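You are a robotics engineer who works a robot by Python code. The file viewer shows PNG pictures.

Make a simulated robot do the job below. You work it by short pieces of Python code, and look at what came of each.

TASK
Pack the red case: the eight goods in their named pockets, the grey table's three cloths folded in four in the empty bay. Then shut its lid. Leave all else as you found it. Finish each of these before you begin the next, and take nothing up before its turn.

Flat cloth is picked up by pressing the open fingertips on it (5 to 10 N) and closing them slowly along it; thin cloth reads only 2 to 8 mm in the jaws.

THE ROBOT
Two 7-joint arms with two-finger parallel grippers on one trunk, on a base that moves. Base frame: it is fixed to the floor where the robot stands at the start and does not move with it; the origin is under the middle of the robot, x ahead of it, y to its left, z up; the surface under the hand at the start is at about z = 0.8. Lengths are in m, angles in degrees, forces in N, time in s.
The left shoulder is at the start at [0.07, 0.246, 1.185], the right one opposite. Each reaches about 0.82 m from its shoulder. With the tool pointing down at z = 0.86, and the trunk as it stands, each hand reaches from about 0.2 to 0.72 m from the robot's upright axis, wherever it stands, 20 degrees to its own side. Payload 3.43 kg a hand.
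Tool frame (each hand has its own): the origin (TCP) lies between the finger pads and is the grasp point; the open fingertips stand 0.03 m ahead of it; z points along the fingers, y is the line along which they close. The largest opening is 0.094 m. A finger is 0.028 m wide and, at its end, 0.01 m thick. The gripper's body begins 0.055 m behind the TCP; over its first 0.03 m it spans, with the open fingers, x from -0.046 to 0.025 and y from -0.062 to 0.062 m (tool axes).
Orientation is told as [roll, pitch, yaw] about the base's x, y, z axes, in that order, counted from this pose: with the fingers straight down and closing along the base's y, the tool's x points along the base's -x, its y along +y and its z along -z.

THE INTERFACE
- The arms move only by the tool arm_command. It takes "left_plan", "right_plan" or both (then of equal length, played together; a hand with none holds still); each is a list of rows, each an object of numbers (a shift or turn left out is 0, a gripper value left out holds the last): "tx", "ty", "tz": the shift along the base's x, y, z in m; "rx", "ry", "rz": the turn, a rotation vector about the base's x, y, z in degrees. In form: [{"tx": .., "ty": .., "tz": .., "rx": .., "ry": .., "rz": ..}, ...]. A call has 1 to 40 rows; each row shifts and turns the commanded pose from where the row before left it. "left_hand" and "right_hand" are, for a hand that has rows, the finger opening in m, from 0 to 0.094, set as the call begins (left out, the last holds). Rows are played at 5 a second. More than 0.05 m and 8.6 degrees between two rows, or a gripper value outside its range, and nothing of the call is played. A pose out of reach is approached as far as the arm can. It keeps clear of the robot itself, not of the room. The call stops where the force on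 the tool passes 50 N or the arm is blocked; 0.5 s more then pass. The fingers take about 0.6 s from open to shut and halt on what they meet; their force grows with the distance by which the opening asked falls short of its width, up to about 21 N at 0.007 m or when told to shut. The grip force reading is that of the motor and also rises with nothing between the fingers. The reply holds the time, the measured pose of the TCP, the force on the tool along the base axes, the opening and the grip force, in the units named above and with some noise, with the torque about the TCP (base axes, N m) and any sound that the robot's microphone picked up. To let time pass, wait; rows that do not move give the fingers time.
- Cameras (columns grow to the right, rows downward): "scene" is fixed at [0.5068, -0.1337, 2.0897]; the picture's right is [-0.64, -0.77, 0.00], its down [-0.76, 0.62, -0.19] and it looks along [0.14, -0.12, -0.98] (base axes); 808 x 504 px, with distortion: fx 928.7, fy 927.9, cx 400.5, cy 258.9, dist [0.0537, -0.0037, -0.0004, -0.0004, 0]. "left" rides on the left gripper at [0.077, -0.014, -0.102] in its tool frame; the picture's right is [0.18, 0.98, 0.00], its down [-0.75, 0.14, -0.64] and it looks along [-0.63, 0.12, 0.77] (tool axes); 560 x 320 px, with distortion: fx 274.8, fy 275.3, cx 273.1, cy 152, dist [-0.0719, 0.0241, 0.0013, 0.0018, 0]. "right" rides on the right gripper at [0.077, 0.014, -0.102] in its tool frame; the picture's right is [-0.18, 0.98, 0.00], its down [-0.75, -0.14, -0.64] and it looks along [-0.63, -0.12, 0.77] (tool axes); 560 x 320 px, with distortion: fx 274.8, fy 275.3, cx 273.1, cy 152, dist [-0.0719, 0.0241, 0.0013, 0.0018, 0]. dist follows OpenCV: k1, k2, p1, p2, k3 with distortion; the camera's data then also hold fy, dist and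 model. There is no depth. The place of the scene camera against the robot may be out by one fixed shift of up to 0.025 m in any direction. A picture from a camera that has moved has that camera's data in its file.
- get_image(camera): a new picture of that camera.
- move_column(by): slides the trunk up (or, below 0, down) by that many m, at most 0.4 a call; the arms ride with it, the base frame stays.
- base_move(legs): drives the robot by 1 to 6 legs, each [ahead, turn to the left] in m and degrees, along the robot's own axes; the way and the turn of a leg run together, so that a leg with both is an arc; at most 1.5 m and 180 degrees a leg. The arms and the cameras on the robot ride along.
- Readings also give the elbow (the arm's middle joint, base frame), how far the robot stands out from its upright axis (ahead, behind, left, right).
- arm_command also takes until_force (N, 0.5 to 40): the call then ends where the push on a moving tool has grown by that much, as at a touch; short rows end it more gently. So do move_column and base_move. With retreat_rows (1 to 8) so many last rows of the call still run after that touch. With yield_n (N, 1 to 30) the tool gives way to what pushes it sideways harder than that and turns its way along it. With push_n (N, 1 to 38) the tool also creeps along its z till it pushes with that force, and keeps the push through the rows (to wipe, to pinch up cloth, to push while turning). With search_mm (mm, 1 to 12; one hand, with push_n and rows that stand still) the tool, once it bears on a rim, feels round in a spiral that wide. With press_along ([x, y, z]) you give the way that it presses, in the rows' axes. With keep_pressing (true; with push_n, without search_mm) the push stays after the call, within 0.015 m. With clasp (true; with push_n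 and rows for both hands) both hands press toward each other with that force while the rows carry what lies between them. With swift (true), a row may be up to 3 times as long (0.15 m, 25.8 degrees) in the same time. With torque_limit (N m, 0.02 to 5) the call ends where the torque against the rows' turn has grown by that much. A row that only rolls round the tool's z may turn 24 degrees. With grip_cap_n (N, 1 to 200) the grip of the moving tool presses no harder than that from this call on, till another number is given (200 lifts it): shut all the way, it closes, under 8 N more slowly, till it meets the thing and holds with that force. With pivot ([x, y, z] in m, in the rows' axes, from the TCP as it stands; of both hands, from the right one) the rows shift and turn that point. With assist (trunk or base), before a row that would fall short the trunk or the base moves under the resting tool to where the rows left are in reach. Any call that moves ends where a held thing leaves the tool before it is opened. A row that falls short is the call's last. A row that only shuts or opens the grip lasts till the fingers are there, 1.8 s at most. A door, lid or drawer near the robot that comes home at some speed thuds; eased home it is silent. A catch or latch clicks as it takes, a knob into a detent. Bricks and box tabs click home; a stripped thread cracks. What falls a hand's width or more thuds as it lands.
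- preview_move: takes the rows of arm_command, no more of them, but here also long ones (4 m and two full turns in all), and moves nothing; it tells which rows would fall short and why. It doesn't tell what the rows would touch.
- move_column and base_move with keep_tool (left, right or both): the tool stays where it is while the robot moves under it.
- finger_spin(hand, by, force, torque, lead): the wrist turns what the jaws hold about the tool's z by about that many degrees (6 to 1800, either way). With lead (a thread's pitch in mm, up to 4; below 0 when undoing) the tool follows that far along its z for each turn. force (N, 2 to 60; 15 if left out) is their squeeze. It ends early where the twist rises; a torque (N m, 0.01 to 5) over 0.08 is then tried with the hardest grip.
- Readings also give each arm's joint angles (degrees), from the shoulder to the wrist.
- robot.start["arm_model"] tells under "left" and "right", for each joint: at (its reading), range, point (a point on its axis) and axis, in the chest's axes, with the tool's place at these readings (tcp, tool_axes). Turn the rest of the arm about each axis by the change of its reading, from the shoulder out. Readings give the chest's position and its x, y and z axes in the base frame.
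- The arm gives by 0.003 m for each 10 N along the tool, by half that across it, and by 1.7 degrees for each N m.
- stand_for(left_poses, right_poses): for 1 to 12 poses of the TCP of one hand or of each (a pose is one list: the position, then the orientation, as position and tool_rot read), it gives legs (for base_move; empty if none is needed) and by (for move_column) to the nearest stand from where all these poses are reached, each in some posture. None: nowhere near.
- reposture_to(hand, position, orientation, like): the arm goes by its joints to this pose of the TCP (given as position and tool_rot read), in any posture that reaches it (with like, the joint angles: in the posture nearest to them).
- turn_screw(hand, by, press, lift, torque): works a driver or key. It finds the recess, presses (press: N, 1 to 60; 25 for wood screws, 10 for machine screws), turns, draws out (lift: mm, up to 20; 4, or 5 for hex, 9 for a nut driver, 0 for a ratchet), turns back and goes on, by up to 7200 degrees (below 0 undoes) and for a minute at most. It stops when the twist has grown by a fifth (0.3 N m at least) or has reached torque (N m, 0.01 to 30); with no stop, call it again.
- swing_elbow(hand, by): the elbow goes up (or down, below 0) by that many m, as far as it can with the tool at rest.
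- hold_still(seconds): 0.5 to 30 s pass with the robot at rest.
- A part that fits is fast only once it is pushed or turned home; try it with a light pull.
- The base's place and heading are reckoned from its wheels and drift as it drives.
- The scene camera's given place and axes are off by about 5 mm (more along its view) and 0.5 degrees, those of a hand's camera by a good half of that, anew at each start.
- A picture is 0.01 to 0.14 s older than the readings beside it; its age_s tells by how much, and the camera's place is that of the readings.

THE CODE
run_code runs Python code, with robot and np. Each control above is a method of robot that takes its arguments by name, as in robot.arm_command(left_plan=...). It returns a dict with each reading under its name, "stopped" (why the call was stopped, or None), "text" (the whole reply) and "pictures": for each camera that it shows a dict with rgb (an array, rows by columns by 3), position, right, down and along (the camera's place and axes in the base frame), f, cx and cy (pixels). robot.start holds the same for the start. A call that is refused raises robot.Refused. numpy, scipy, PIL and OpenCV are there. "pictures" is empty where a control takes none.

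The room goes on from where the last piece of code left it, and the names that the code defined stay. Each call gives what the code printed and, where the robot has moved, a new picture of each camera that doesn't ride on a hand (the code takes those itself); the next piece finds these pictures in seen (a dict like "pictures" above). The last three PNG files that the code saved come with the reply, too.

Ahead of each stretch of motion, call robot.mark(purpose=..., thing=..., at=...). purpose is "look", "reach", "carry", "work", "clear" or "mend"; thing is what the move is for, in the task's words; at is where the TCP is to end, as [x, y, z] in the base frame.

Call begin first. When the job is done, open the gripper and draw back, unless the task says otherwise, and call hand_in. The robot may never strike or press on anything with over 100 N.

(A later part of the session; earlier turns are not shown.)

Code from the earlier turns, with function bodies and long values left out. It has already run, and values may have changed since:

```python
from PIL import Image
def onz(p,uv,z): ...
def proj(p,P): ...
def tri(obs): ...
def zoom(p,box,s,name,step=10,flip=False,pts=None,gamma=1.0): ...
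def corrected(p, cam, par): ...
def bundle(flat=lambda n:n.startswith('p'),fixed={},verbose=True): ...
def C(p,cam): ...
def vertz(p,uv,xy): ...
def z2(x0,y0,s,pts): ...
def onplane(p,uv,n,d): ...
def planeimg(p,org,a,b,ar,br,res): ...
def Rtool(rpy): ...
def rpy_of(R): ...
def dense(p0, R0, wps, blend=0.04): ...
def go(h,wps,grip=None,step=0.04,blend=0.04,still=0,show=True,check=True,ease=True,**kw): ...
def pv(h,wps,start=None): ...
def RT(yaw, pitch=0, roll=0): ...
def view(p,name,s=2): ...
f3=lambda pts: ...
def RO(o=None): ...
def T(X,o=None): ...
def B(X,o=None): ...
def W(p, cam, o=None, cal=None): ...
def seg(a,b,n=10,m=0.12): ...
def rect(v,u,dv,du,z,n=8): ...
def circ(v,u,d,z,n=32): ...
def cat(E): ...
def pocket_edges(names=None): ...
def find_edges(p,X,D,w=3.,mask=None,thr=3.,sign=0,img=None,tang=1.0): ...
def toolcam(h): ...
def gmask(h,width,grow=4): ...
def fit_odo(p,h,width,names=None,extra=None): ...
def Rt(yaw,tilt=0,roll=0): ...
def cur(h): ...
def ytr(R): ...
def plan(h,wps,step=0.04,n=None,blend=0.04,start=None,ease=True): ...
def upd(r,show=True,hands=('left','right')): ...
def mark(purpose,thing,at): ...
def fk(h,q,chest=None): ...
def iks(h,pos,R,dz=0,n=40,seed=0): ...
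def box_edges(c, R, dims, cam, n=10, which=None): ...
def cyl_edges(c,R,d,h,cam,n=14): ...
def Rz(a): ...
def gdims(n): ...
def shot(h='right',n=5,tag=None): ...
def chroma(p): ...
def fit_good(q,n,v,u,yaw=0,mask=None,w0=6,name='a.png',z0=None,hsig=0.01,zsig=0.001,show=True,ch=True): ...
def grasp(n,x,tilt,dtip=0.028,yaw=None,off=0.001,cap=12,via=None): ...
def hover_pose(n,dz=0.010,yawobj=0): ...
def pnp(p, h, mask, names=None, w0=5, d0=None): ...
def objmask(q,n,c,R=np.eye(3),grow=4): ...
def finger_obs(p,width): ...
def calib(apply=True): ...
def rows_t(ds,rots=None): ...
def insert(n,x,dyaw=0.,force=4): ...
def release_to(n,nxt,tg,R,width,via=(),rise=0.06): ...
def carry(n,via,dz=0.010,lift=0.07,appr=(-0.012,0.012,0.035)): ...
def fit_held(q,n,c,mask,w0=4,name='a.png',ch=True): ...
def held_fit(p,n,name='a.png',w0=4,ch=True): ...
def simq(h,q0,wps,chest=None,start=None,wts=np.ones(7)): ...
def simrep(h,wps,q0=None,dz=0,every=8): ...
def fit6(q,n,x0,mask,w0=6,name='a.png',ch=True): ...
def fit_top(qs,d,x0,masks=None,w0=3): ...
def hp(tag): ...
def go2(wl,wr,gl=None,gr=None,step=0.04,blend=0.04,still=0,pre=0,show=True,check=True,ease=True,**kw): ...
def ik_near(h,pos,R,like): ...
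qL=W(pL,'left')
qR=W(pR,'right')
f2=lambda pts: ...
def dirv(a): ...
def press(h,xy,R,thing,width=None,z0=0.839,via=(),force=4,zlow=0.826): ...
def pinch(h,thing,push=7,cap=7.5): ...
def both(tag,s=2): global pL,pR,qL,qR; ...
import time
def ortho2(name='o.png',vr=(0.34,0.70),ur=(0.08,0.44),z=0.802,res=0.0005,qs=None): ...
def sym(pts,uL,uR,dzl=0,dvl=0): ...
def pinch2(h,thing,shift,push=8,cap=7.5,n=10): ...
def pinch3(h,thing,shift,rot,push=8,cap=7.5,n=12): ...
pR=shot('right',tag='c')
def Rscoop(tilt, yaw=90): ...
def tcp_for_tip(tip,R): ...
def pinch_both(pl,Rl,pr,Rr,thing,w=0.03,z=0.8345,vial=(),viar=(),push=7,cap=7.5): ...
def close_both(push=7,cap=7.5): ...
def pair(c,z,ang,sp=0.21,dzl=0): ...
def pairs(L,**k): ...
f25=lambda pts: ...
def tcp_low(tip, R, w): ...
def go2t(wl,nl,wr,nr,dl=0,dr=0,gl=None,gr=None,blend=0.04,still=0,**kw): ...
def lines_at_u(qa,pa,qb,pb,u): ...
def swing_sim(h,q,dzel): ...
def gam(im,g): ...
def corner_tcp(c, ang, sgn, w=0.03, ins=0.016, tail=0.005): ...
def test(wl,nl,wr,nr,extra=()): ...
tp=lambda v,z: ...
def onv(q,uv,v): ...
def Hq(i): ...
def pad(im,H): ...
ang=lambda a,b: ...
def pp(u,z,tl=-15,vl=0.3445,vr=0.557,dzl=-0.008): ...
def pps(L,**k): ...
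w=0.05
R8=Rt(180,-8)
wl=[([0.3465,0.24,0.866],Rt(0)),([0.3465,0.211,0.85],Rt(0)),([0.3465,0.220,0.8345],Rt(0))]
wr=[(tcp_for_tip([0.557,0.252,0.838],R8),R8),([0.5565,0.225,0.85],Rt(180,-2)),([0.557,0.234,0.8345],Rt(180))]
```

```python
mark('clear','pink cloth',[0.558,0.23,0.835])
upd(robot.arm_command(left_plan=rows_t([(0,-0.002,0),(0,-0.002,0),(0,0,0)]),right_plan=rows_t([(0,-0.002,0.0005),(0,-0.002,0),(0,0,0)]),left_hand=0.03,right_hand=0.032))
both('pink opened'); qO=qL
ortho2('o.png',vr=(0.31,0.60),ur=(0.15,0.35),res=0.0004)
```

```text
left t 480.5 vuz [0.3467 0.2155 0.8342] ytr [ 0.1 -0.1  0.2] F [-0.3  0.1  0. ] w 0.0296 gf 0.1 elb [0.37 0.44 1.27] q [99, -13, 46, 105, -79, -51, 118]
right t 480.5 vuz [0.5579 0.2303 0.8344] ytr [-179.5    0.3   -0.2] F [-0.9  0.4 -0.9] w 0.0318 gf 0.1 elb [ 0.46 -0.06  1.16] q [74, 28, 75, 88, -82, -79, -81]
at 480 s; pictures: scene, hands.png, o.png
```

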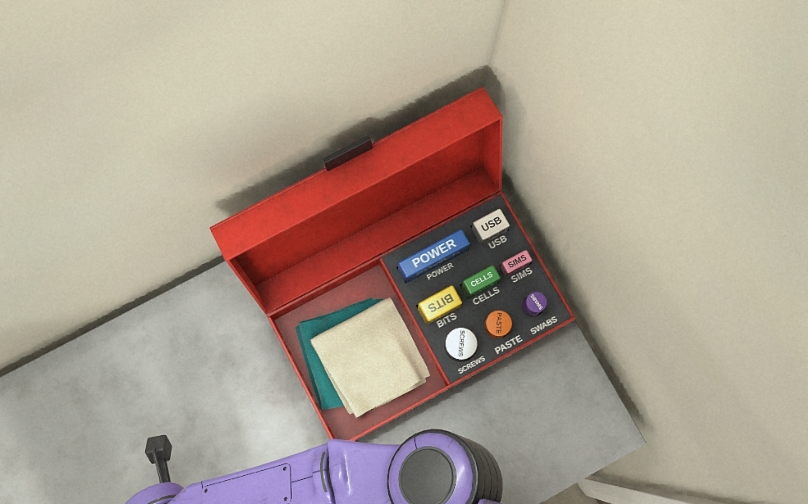

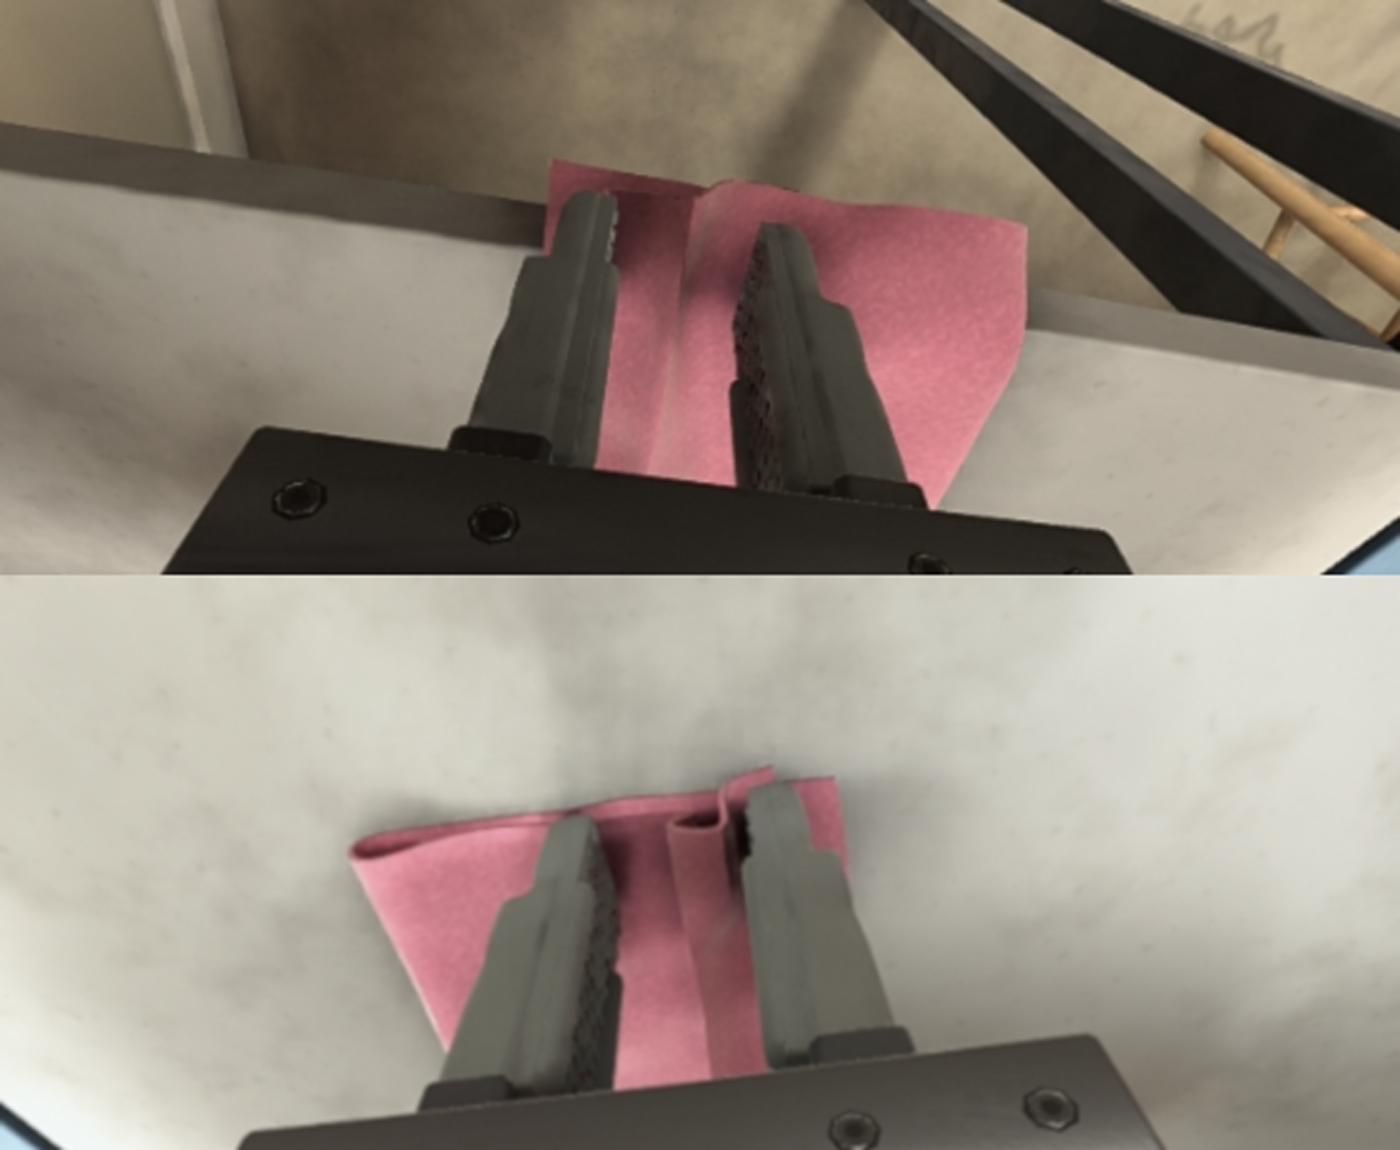

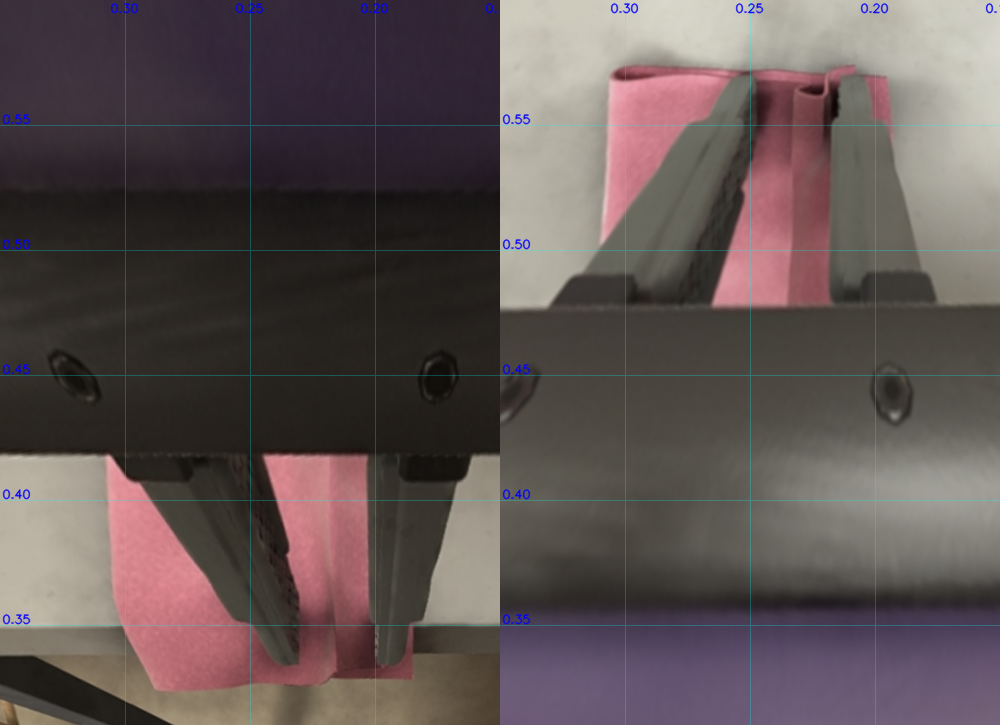

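```python
pl,pr=cur('left')[0],cur('right')[0]
us=0.245; w=0.05; Rs=Rscoop(48); tp=lambda v,z:(tcp_low([v,us,z],Rs,w),Rs)
mark('clear','pink cloth',pr+[0,0,0.03])
go2([(pl+[0,0,0.028],Rt(0))],[(pr+[0,0,0.028],Rt(180))],step=0.015,ease=False)
both('pink risen'); Image.open('hands.png').save('h0.png')
wl=[([0.352,0.23,0.90],Rt(0)),([0.375,0.31,0.95],Rt(-18)),([0.42,0.44,0.98],Rt(-55)),([0.45,0.50,0.98],Rt(-70))]
wr=[([0.555,0.22,0.89],Rt(170)),([0.53,0.21,0.90],Rt(150)),([0.44,0.228,0.895],Rscoop(8,115)),([0.342,0.243,0.878],Rscoop(28,93)),tp(0.316,0.804)]
print(test(wl,14,wr,24,[tp(0.324,0.765),tp(0.3445,0.765),tp(0.3455,0.805),tp(0.338,0.803)]))
mark('reach','pink cloth',wr[-1][0])
go2t(wl,14,wr,24,gr=w,blend=0.03)
both('pink scoop pre'); zoom(pR,(200,0,360,180),6,'z.png',gamma=1.3,pts=proj(qR,np.array([[0.351,u,0.8005] for u in np.arange(0.19,0.31,0.01)])))
```

```text
left t 481.3 vuz [0.3469 0.2155 0.8628] ytr [ 0.1 -0.   0.1] F [-0.1  0.3 -0.5] w 0.0296 gf 0.1 elb [0.37 0.46 1.29] q [103, -11, 50, 109, -76, -54, 117]
right t 481.3 vuz [0.5572 0.2294 0.8626] ytr [179.9  -0.2   0.1] F [-1.2 -0.2  0. ] w 0.0318 gf 0.0 elb [ 0.46 -0.07  1.17] q [76, 29, 76, 91, -79, -83, -78]
every row is in reach
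left t 486.6 vuz [0.4496 0.5002 0.9801] ytr [-69.9  -0.1   0. ] F [-0.4 -0.2 -0.6] w 0.0296 gf 0.0 elb [0.23 0.71 1.31] q [115, 49, 50, 118, -64, -76, 2]
right t 486.6 vuz [0.3105 0.2456 0.8438] ytr [ 90.1   0.3 -47.8] F [-1.2 -0.8 -1.7] w 0.0496 gf 0.1 elb [0.43 0.1  1.12] q [69, -6, 44, 119, -97, -142, 121]
at 487 s; pictures: scene, h0.png, hands.png, z.png
```

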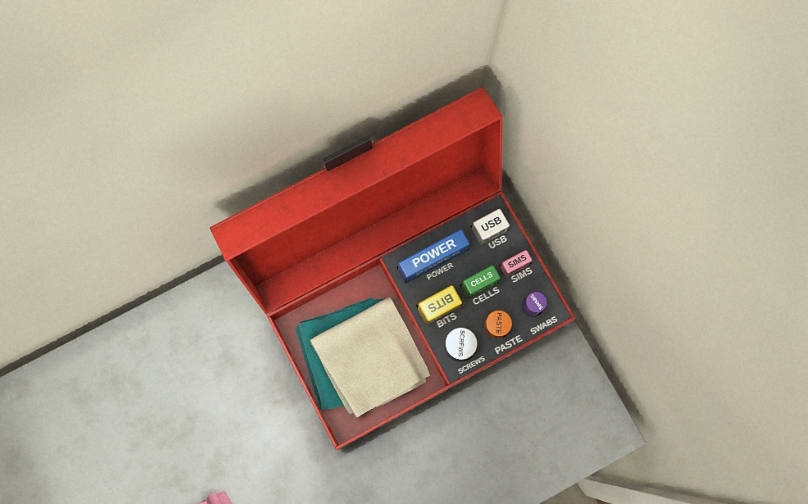

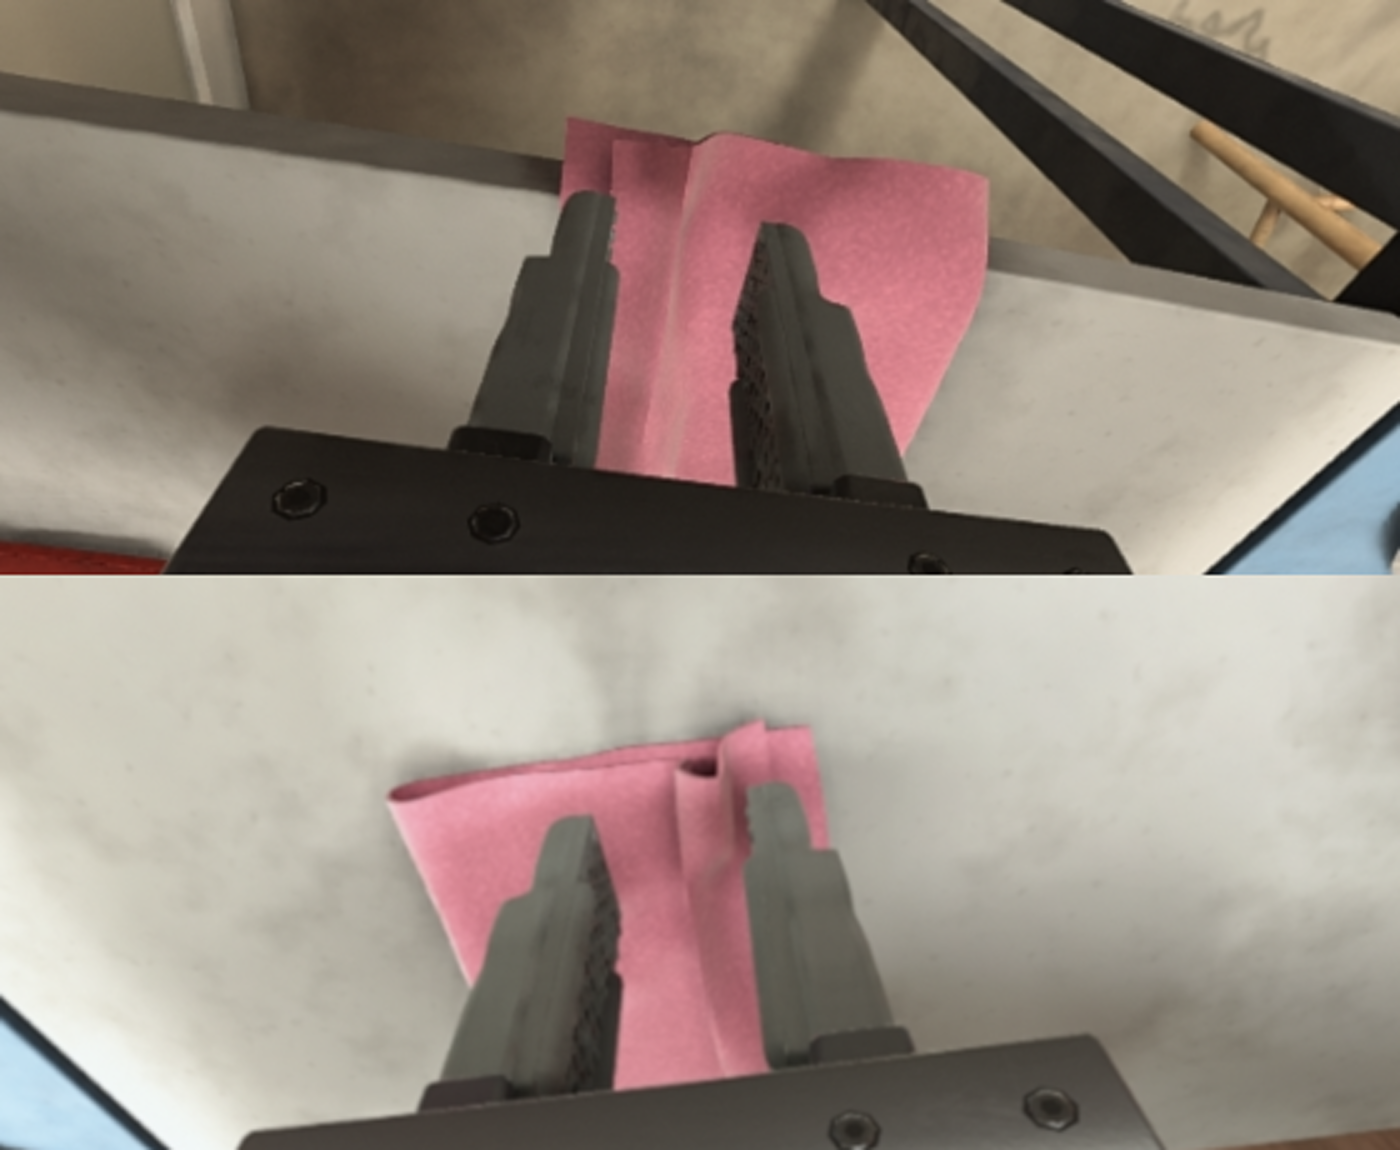

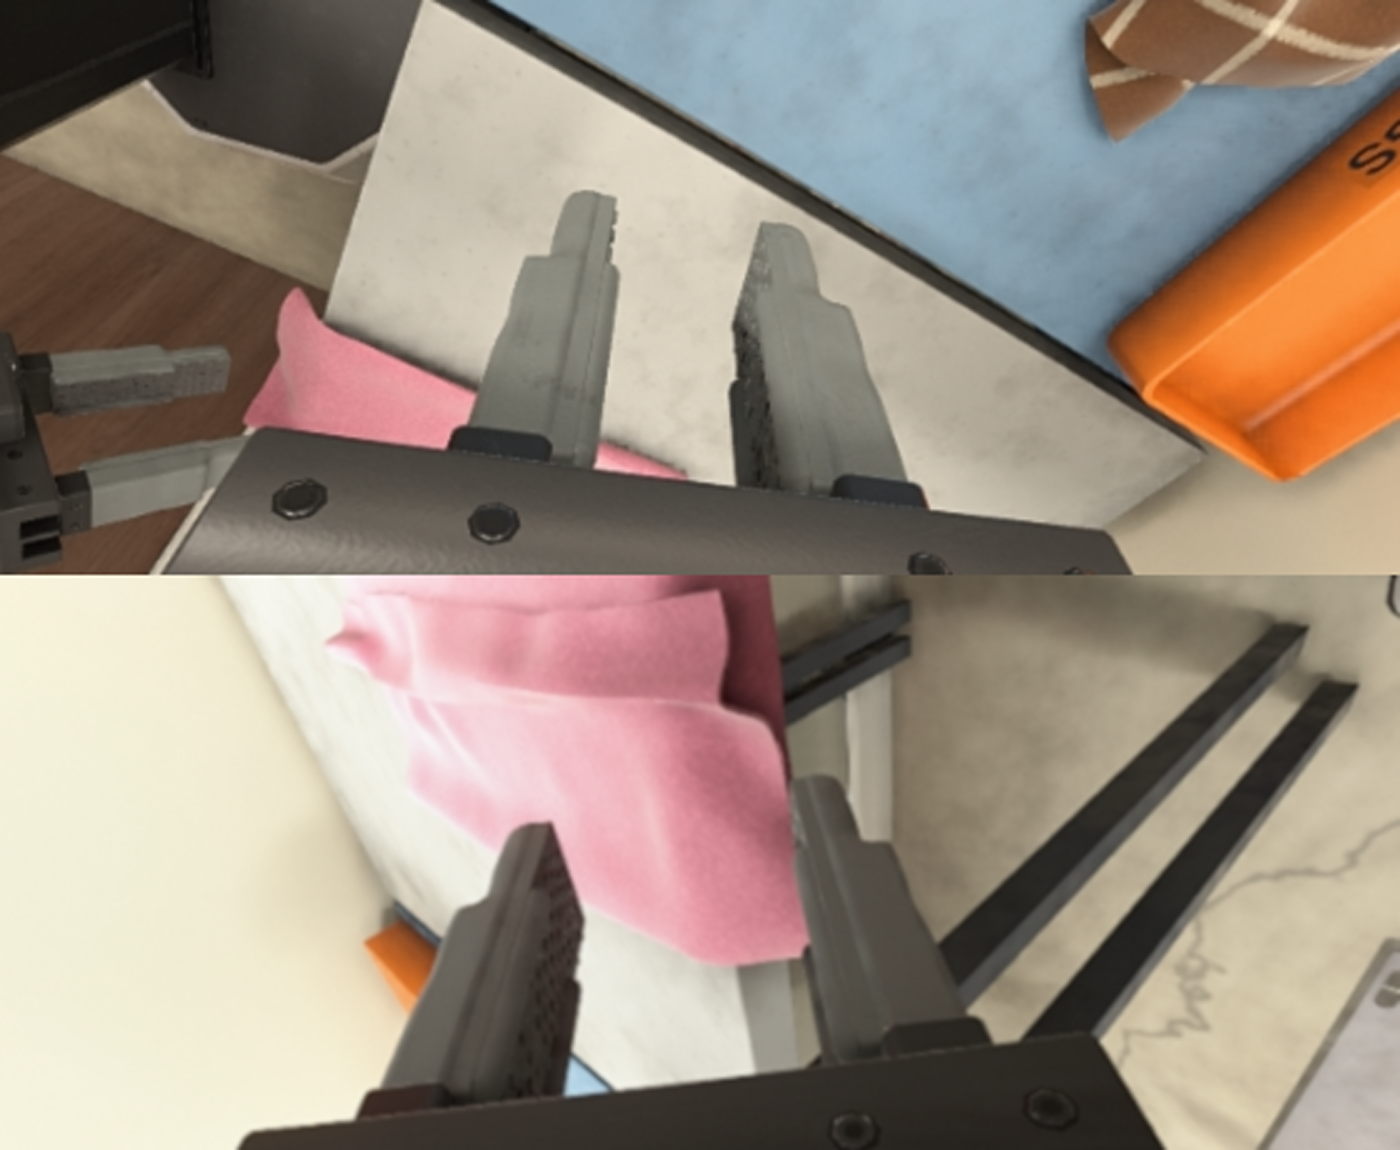

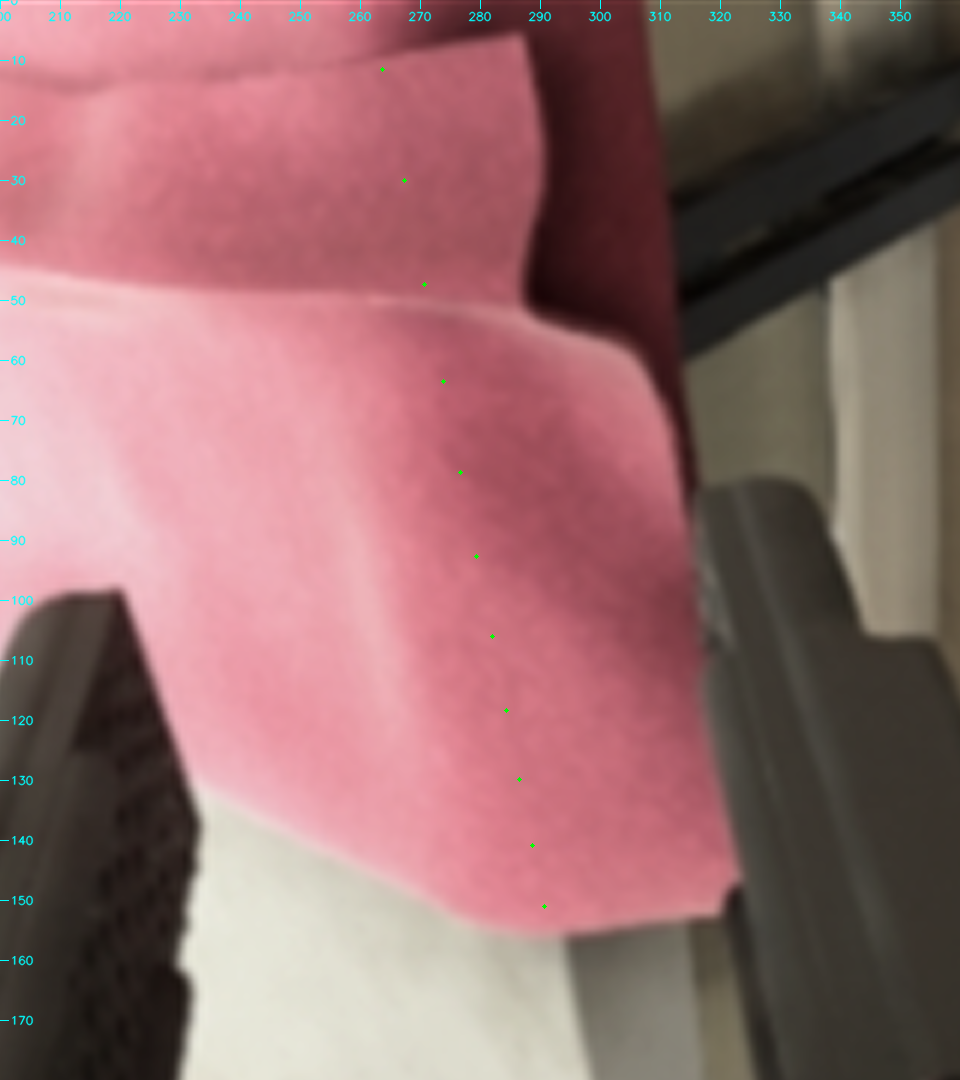

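```python
print(lines_at_u(qO,f25([[560,160],[700,185]]),qR,[[310,25],[315,72]],0.215))
print(lines_at_u(qO,f25([[740,181],[800,191]]),qR,[[312,70],[315,90]],0.23))
print(lines_at_u(qO,f25([[800,191],[850,203]]),qR,[[315,90],[317,115]],0.245))
print(tri([(qL,f25([297,288])),(qO,f25([1027,226]))]), tri([(qL,f25([246,418])),(qR,[306,58])]))
```

```text
[0.3388 0.215  0.7787]
[0.3319 0.23   0.7886]
[0.3329 0.245  0.7863]
(array([0.3321, 0.3014, 0.7816]), [0.0003, 0.0003]) (array([0.3255, 0.2192, 0.8034]), [0.0043, 0.0043])
at 487 s; pictures: none, as the robot has not moved
```

```python
w=0.062; tp=lambda v,z:(tcp_low([v,us,z],Rs,w),Rs)
mark('reach','pink cloth',tp(0.343,0.803)[0])
go('right',[tp(0.316,0.778),tp(0.326,0.765),tp(0.3445,0.766),tp(0.3445,0.79),tp(0.343,0.803)],grip=w,step=0.008,blend=0.006,still=1)
both('pink under')
```

```text
right t 490.1 vuz [0.3422 0.2447 0.8453] ytr [ 90.1   0.1 -48.2] F [-0.9 -0.3 -2.4] w 0.0618 gf 0.1 elb [0.44 0.08 1.14] q [73, -2, 45, 119, -102, -136, 113]
at 490 s; pictures: scene, hands.png
```

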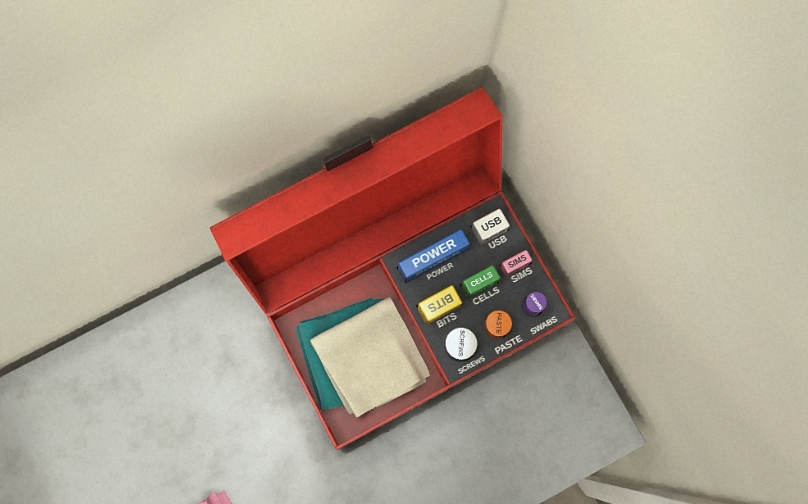

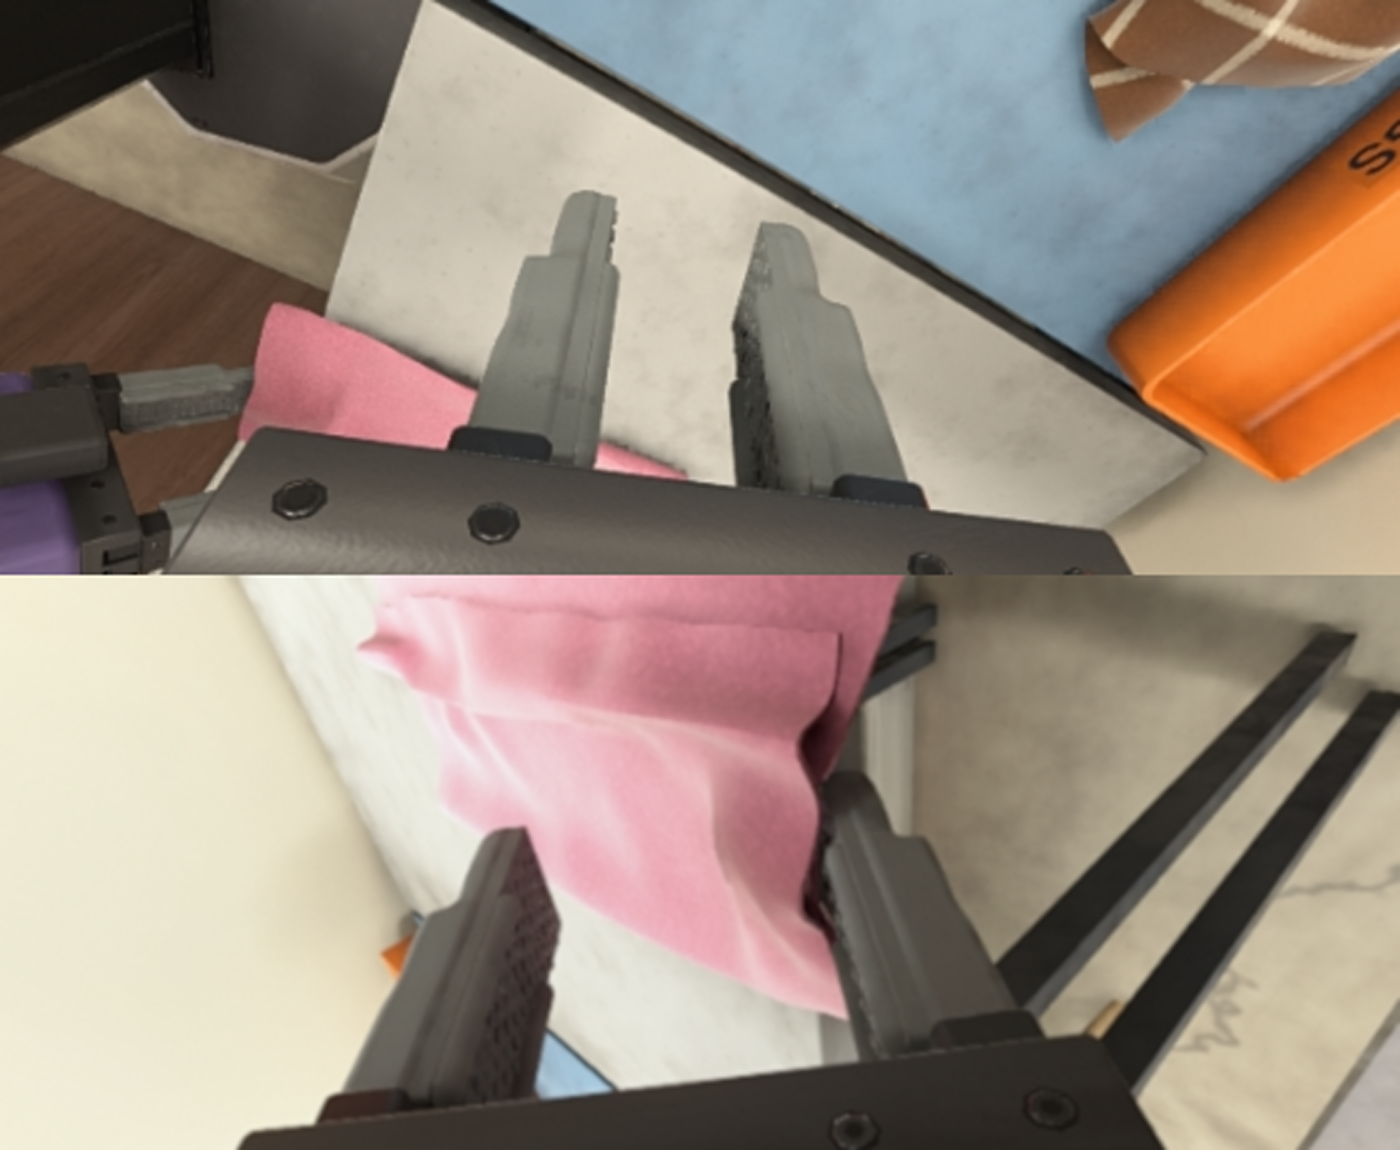

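```python
mark('work','pink cloth',cur('right')[0]+[-0.009,0,-0.004])
upd(robot.arm_command(right_plan=rows_t([(0,0,0)]*2+[(-0.0009,0,-0.0004)]*10+[(0,0,0)]*5),right_hand=0.0,grip_cap_n=7.5),hands=('right',))
time.sleep(0.3)
both('pink scoop shut'); zoom(pR,(200,0,340,180),6,'z.png',gamma=1.0)
```

```text
right t 497.4 vuz [0.3327 0.2451 0.8415] ytr [ 89.8  -0.  -48. ] F [-0.2 -0.7 -0.2] w 0.0033 gf 8.4 elb [0.44 0.09 1.13] q [71, -4, 45, 118, -101, -138, 115]
at 497 s; pictures: scene, hands.png, z.png
```

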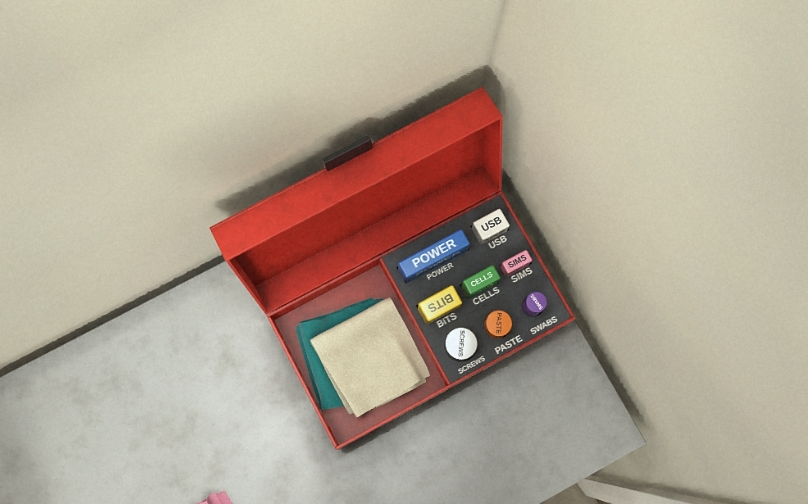

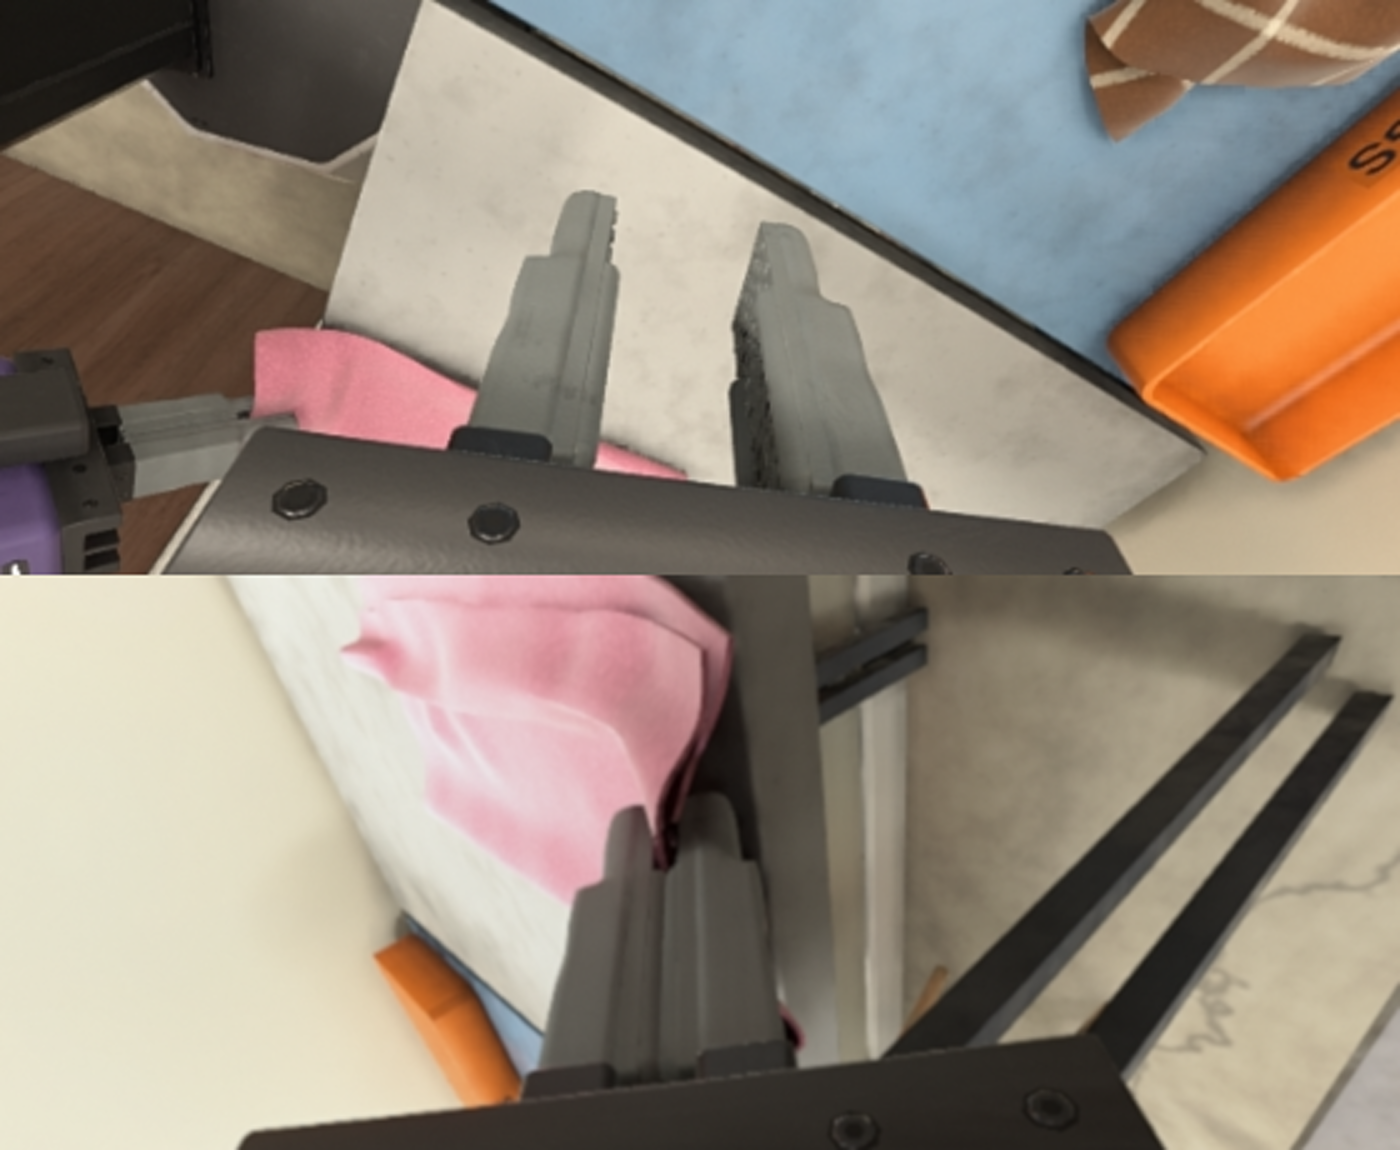

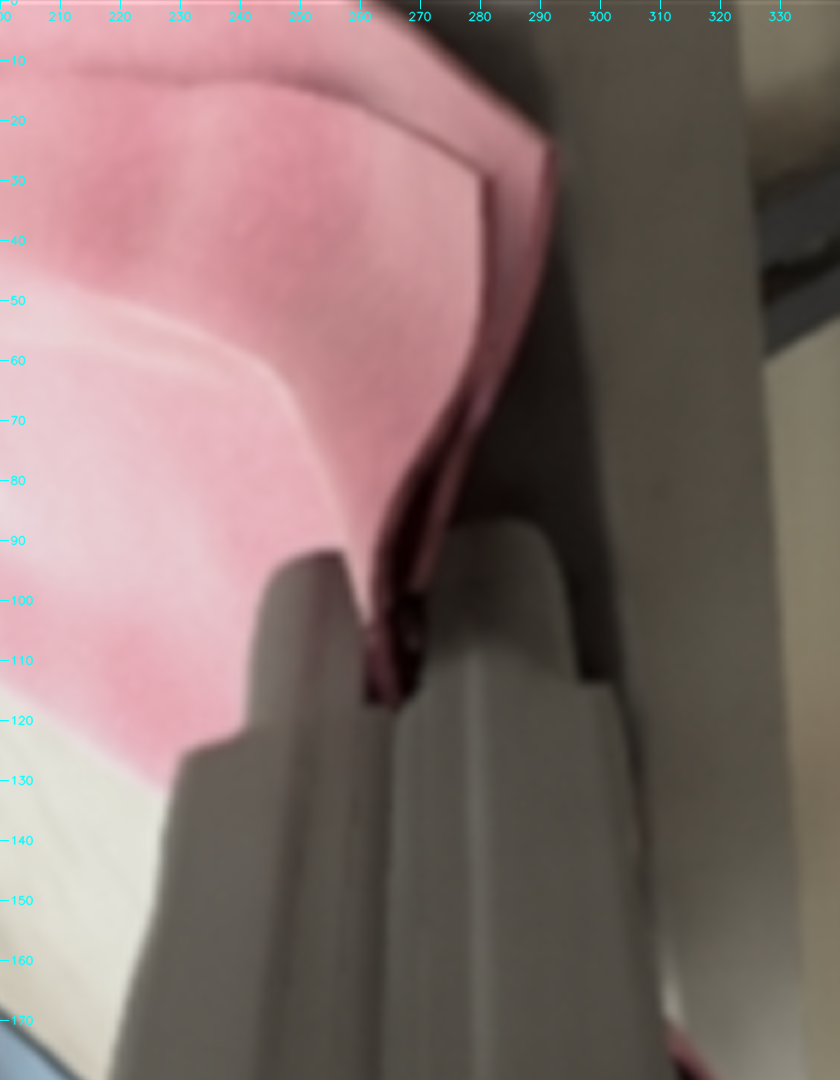

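```python
wr=[([0.353,0.245,0.86],Rscoop(30)),([0.388,0.245,0.915],Rscoop(8)),([0.44,0.245,1.0],Rt(90)),([0.485,0.235,1.07],Rt(90)),([0.54,0.19,1.13],Rt(90))]
ub=-0.045
w1=[([0.585,0.08,1.145],Rt(90)),([0.60,-0.02,1.145],Rt(90)),([0.598,ub,1.128],Rt(90))]
w2=[([0.59,ub,1.10],Rt(90)),([0.63,ub,1.07],Rt(90)),(tcp_for_tip([0.722,ub,0.95],Rscoop(15)),Rscoop(15)),(tcp_for_tip([0.605,ub,0.85],Rscoop(28)),Rscoop(28))]
simrep('right',wr+w1+w2,every=7)
mark('carry','pink cloth',wr[-1][0])
go('right',wr,grip_cap_n=200,step=0.025,still=3)
time.sleep(0.5)
both('pink strip hang')
```

```text
[  71.   -4.   45.  118. -101. -138.  115.] [0.44 0.08 1.13]
[  79.   12.   56.  126. -107. -108.   84.] [0.47 0.01 1.17]
[ 86.  27.  69. 126. -87. -92.  53.] [ 0.47 -0.06  1.21]
[ 96.  34.  79. 120. -60. -97.  37.] [ 0.47 -0.09  1.26]
[ 104.   40.   84.  112.  -44. -108.   27.] [ 0.45 -0.12  1.3 ]
[ 107.   54.   85.  109.  -39. -116.   16.] [ 0.41 -0.18  1.3 ]
[ 107.   69.   86.  107.  -38. -123.    3.] [ 0.36 -0.24  1.28]
[  98.   73.   84.  103.  -51. -112.  -12.] [ 0.35 -0.25  1.26]
[ 87.  66.  84.  92. -76. -84. -26.] [ 0.38 -0.23  1.23]
[  77.   76.   79.  110. -105.  -64.  -14.] [ 0.33 -0.26  1.22]
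[  72.   80.   75.  117. -122.  -59.   -4.] [ 0.32 -0.27  1.21]
min elbow u [ 0.315 -0.267  1.211]
right t 502.7 vuz [0.5407 0.19   1.13  ] ytr [89.9  0.2 -0.3] F [-1.  -0.2 -0.9] w 0.003 gf 21.3 elb [ 0.44 -0.13  1.3 ] q [106, 42, 85, 109, -41, -111, 24]
at 504 s; pictures: scene, hands.png
```

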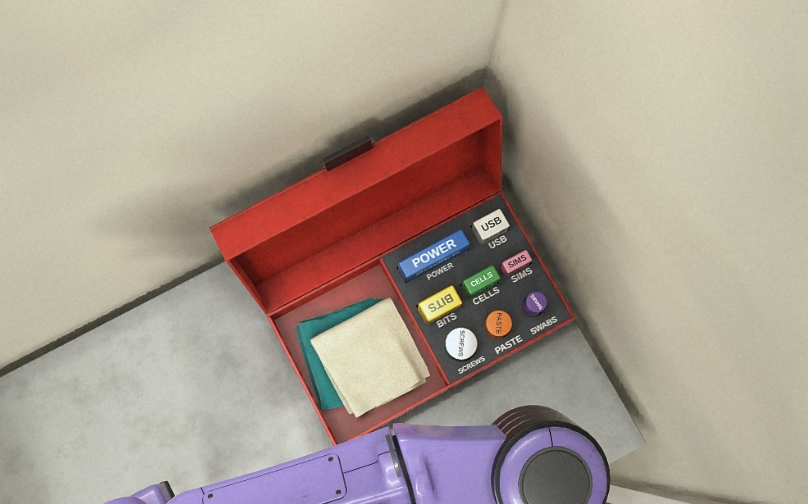

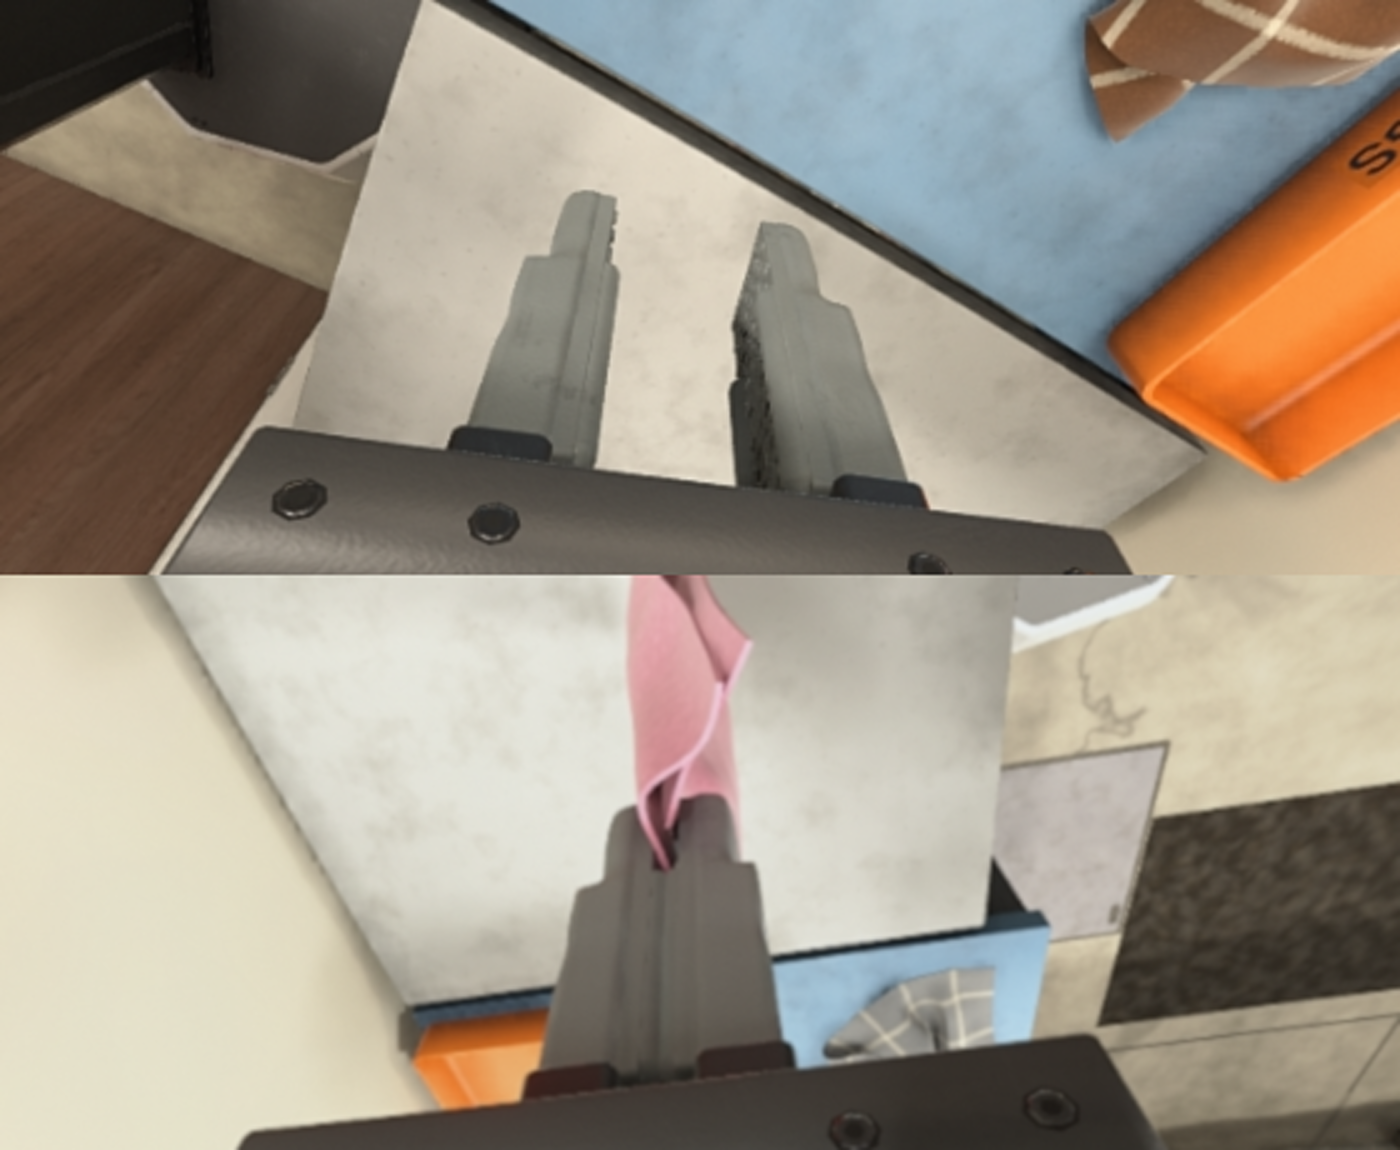

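```python
mark('carry','pink cloth',w1[-1][0])
go('right',w1,step=0.02,still=4)
time.sleep(0.6)
both('pink over bay')
print(onz(qR,f25([[635,2],[670,2],[705,2]]),0.87))
```

```text
right t 507.5 vuz [ 0.5974 -0.045   1.128 ] ytr [89.9 -0.2 -0.2] F [-0.7  0.1 -1. ] w 0.003 gf 20.7 elb [ 0.34 -0.25  1.27] q [107, 75, 84, 107, -42, -121, -4]
[[ 0.6168 -0.0653  0.87  ]
 [ 0.6005 -0.0621  0.87  ]
 [ 0.5842 -0.0591  0.87  ]]
at 508 s; pictures: scene, hands.png
```

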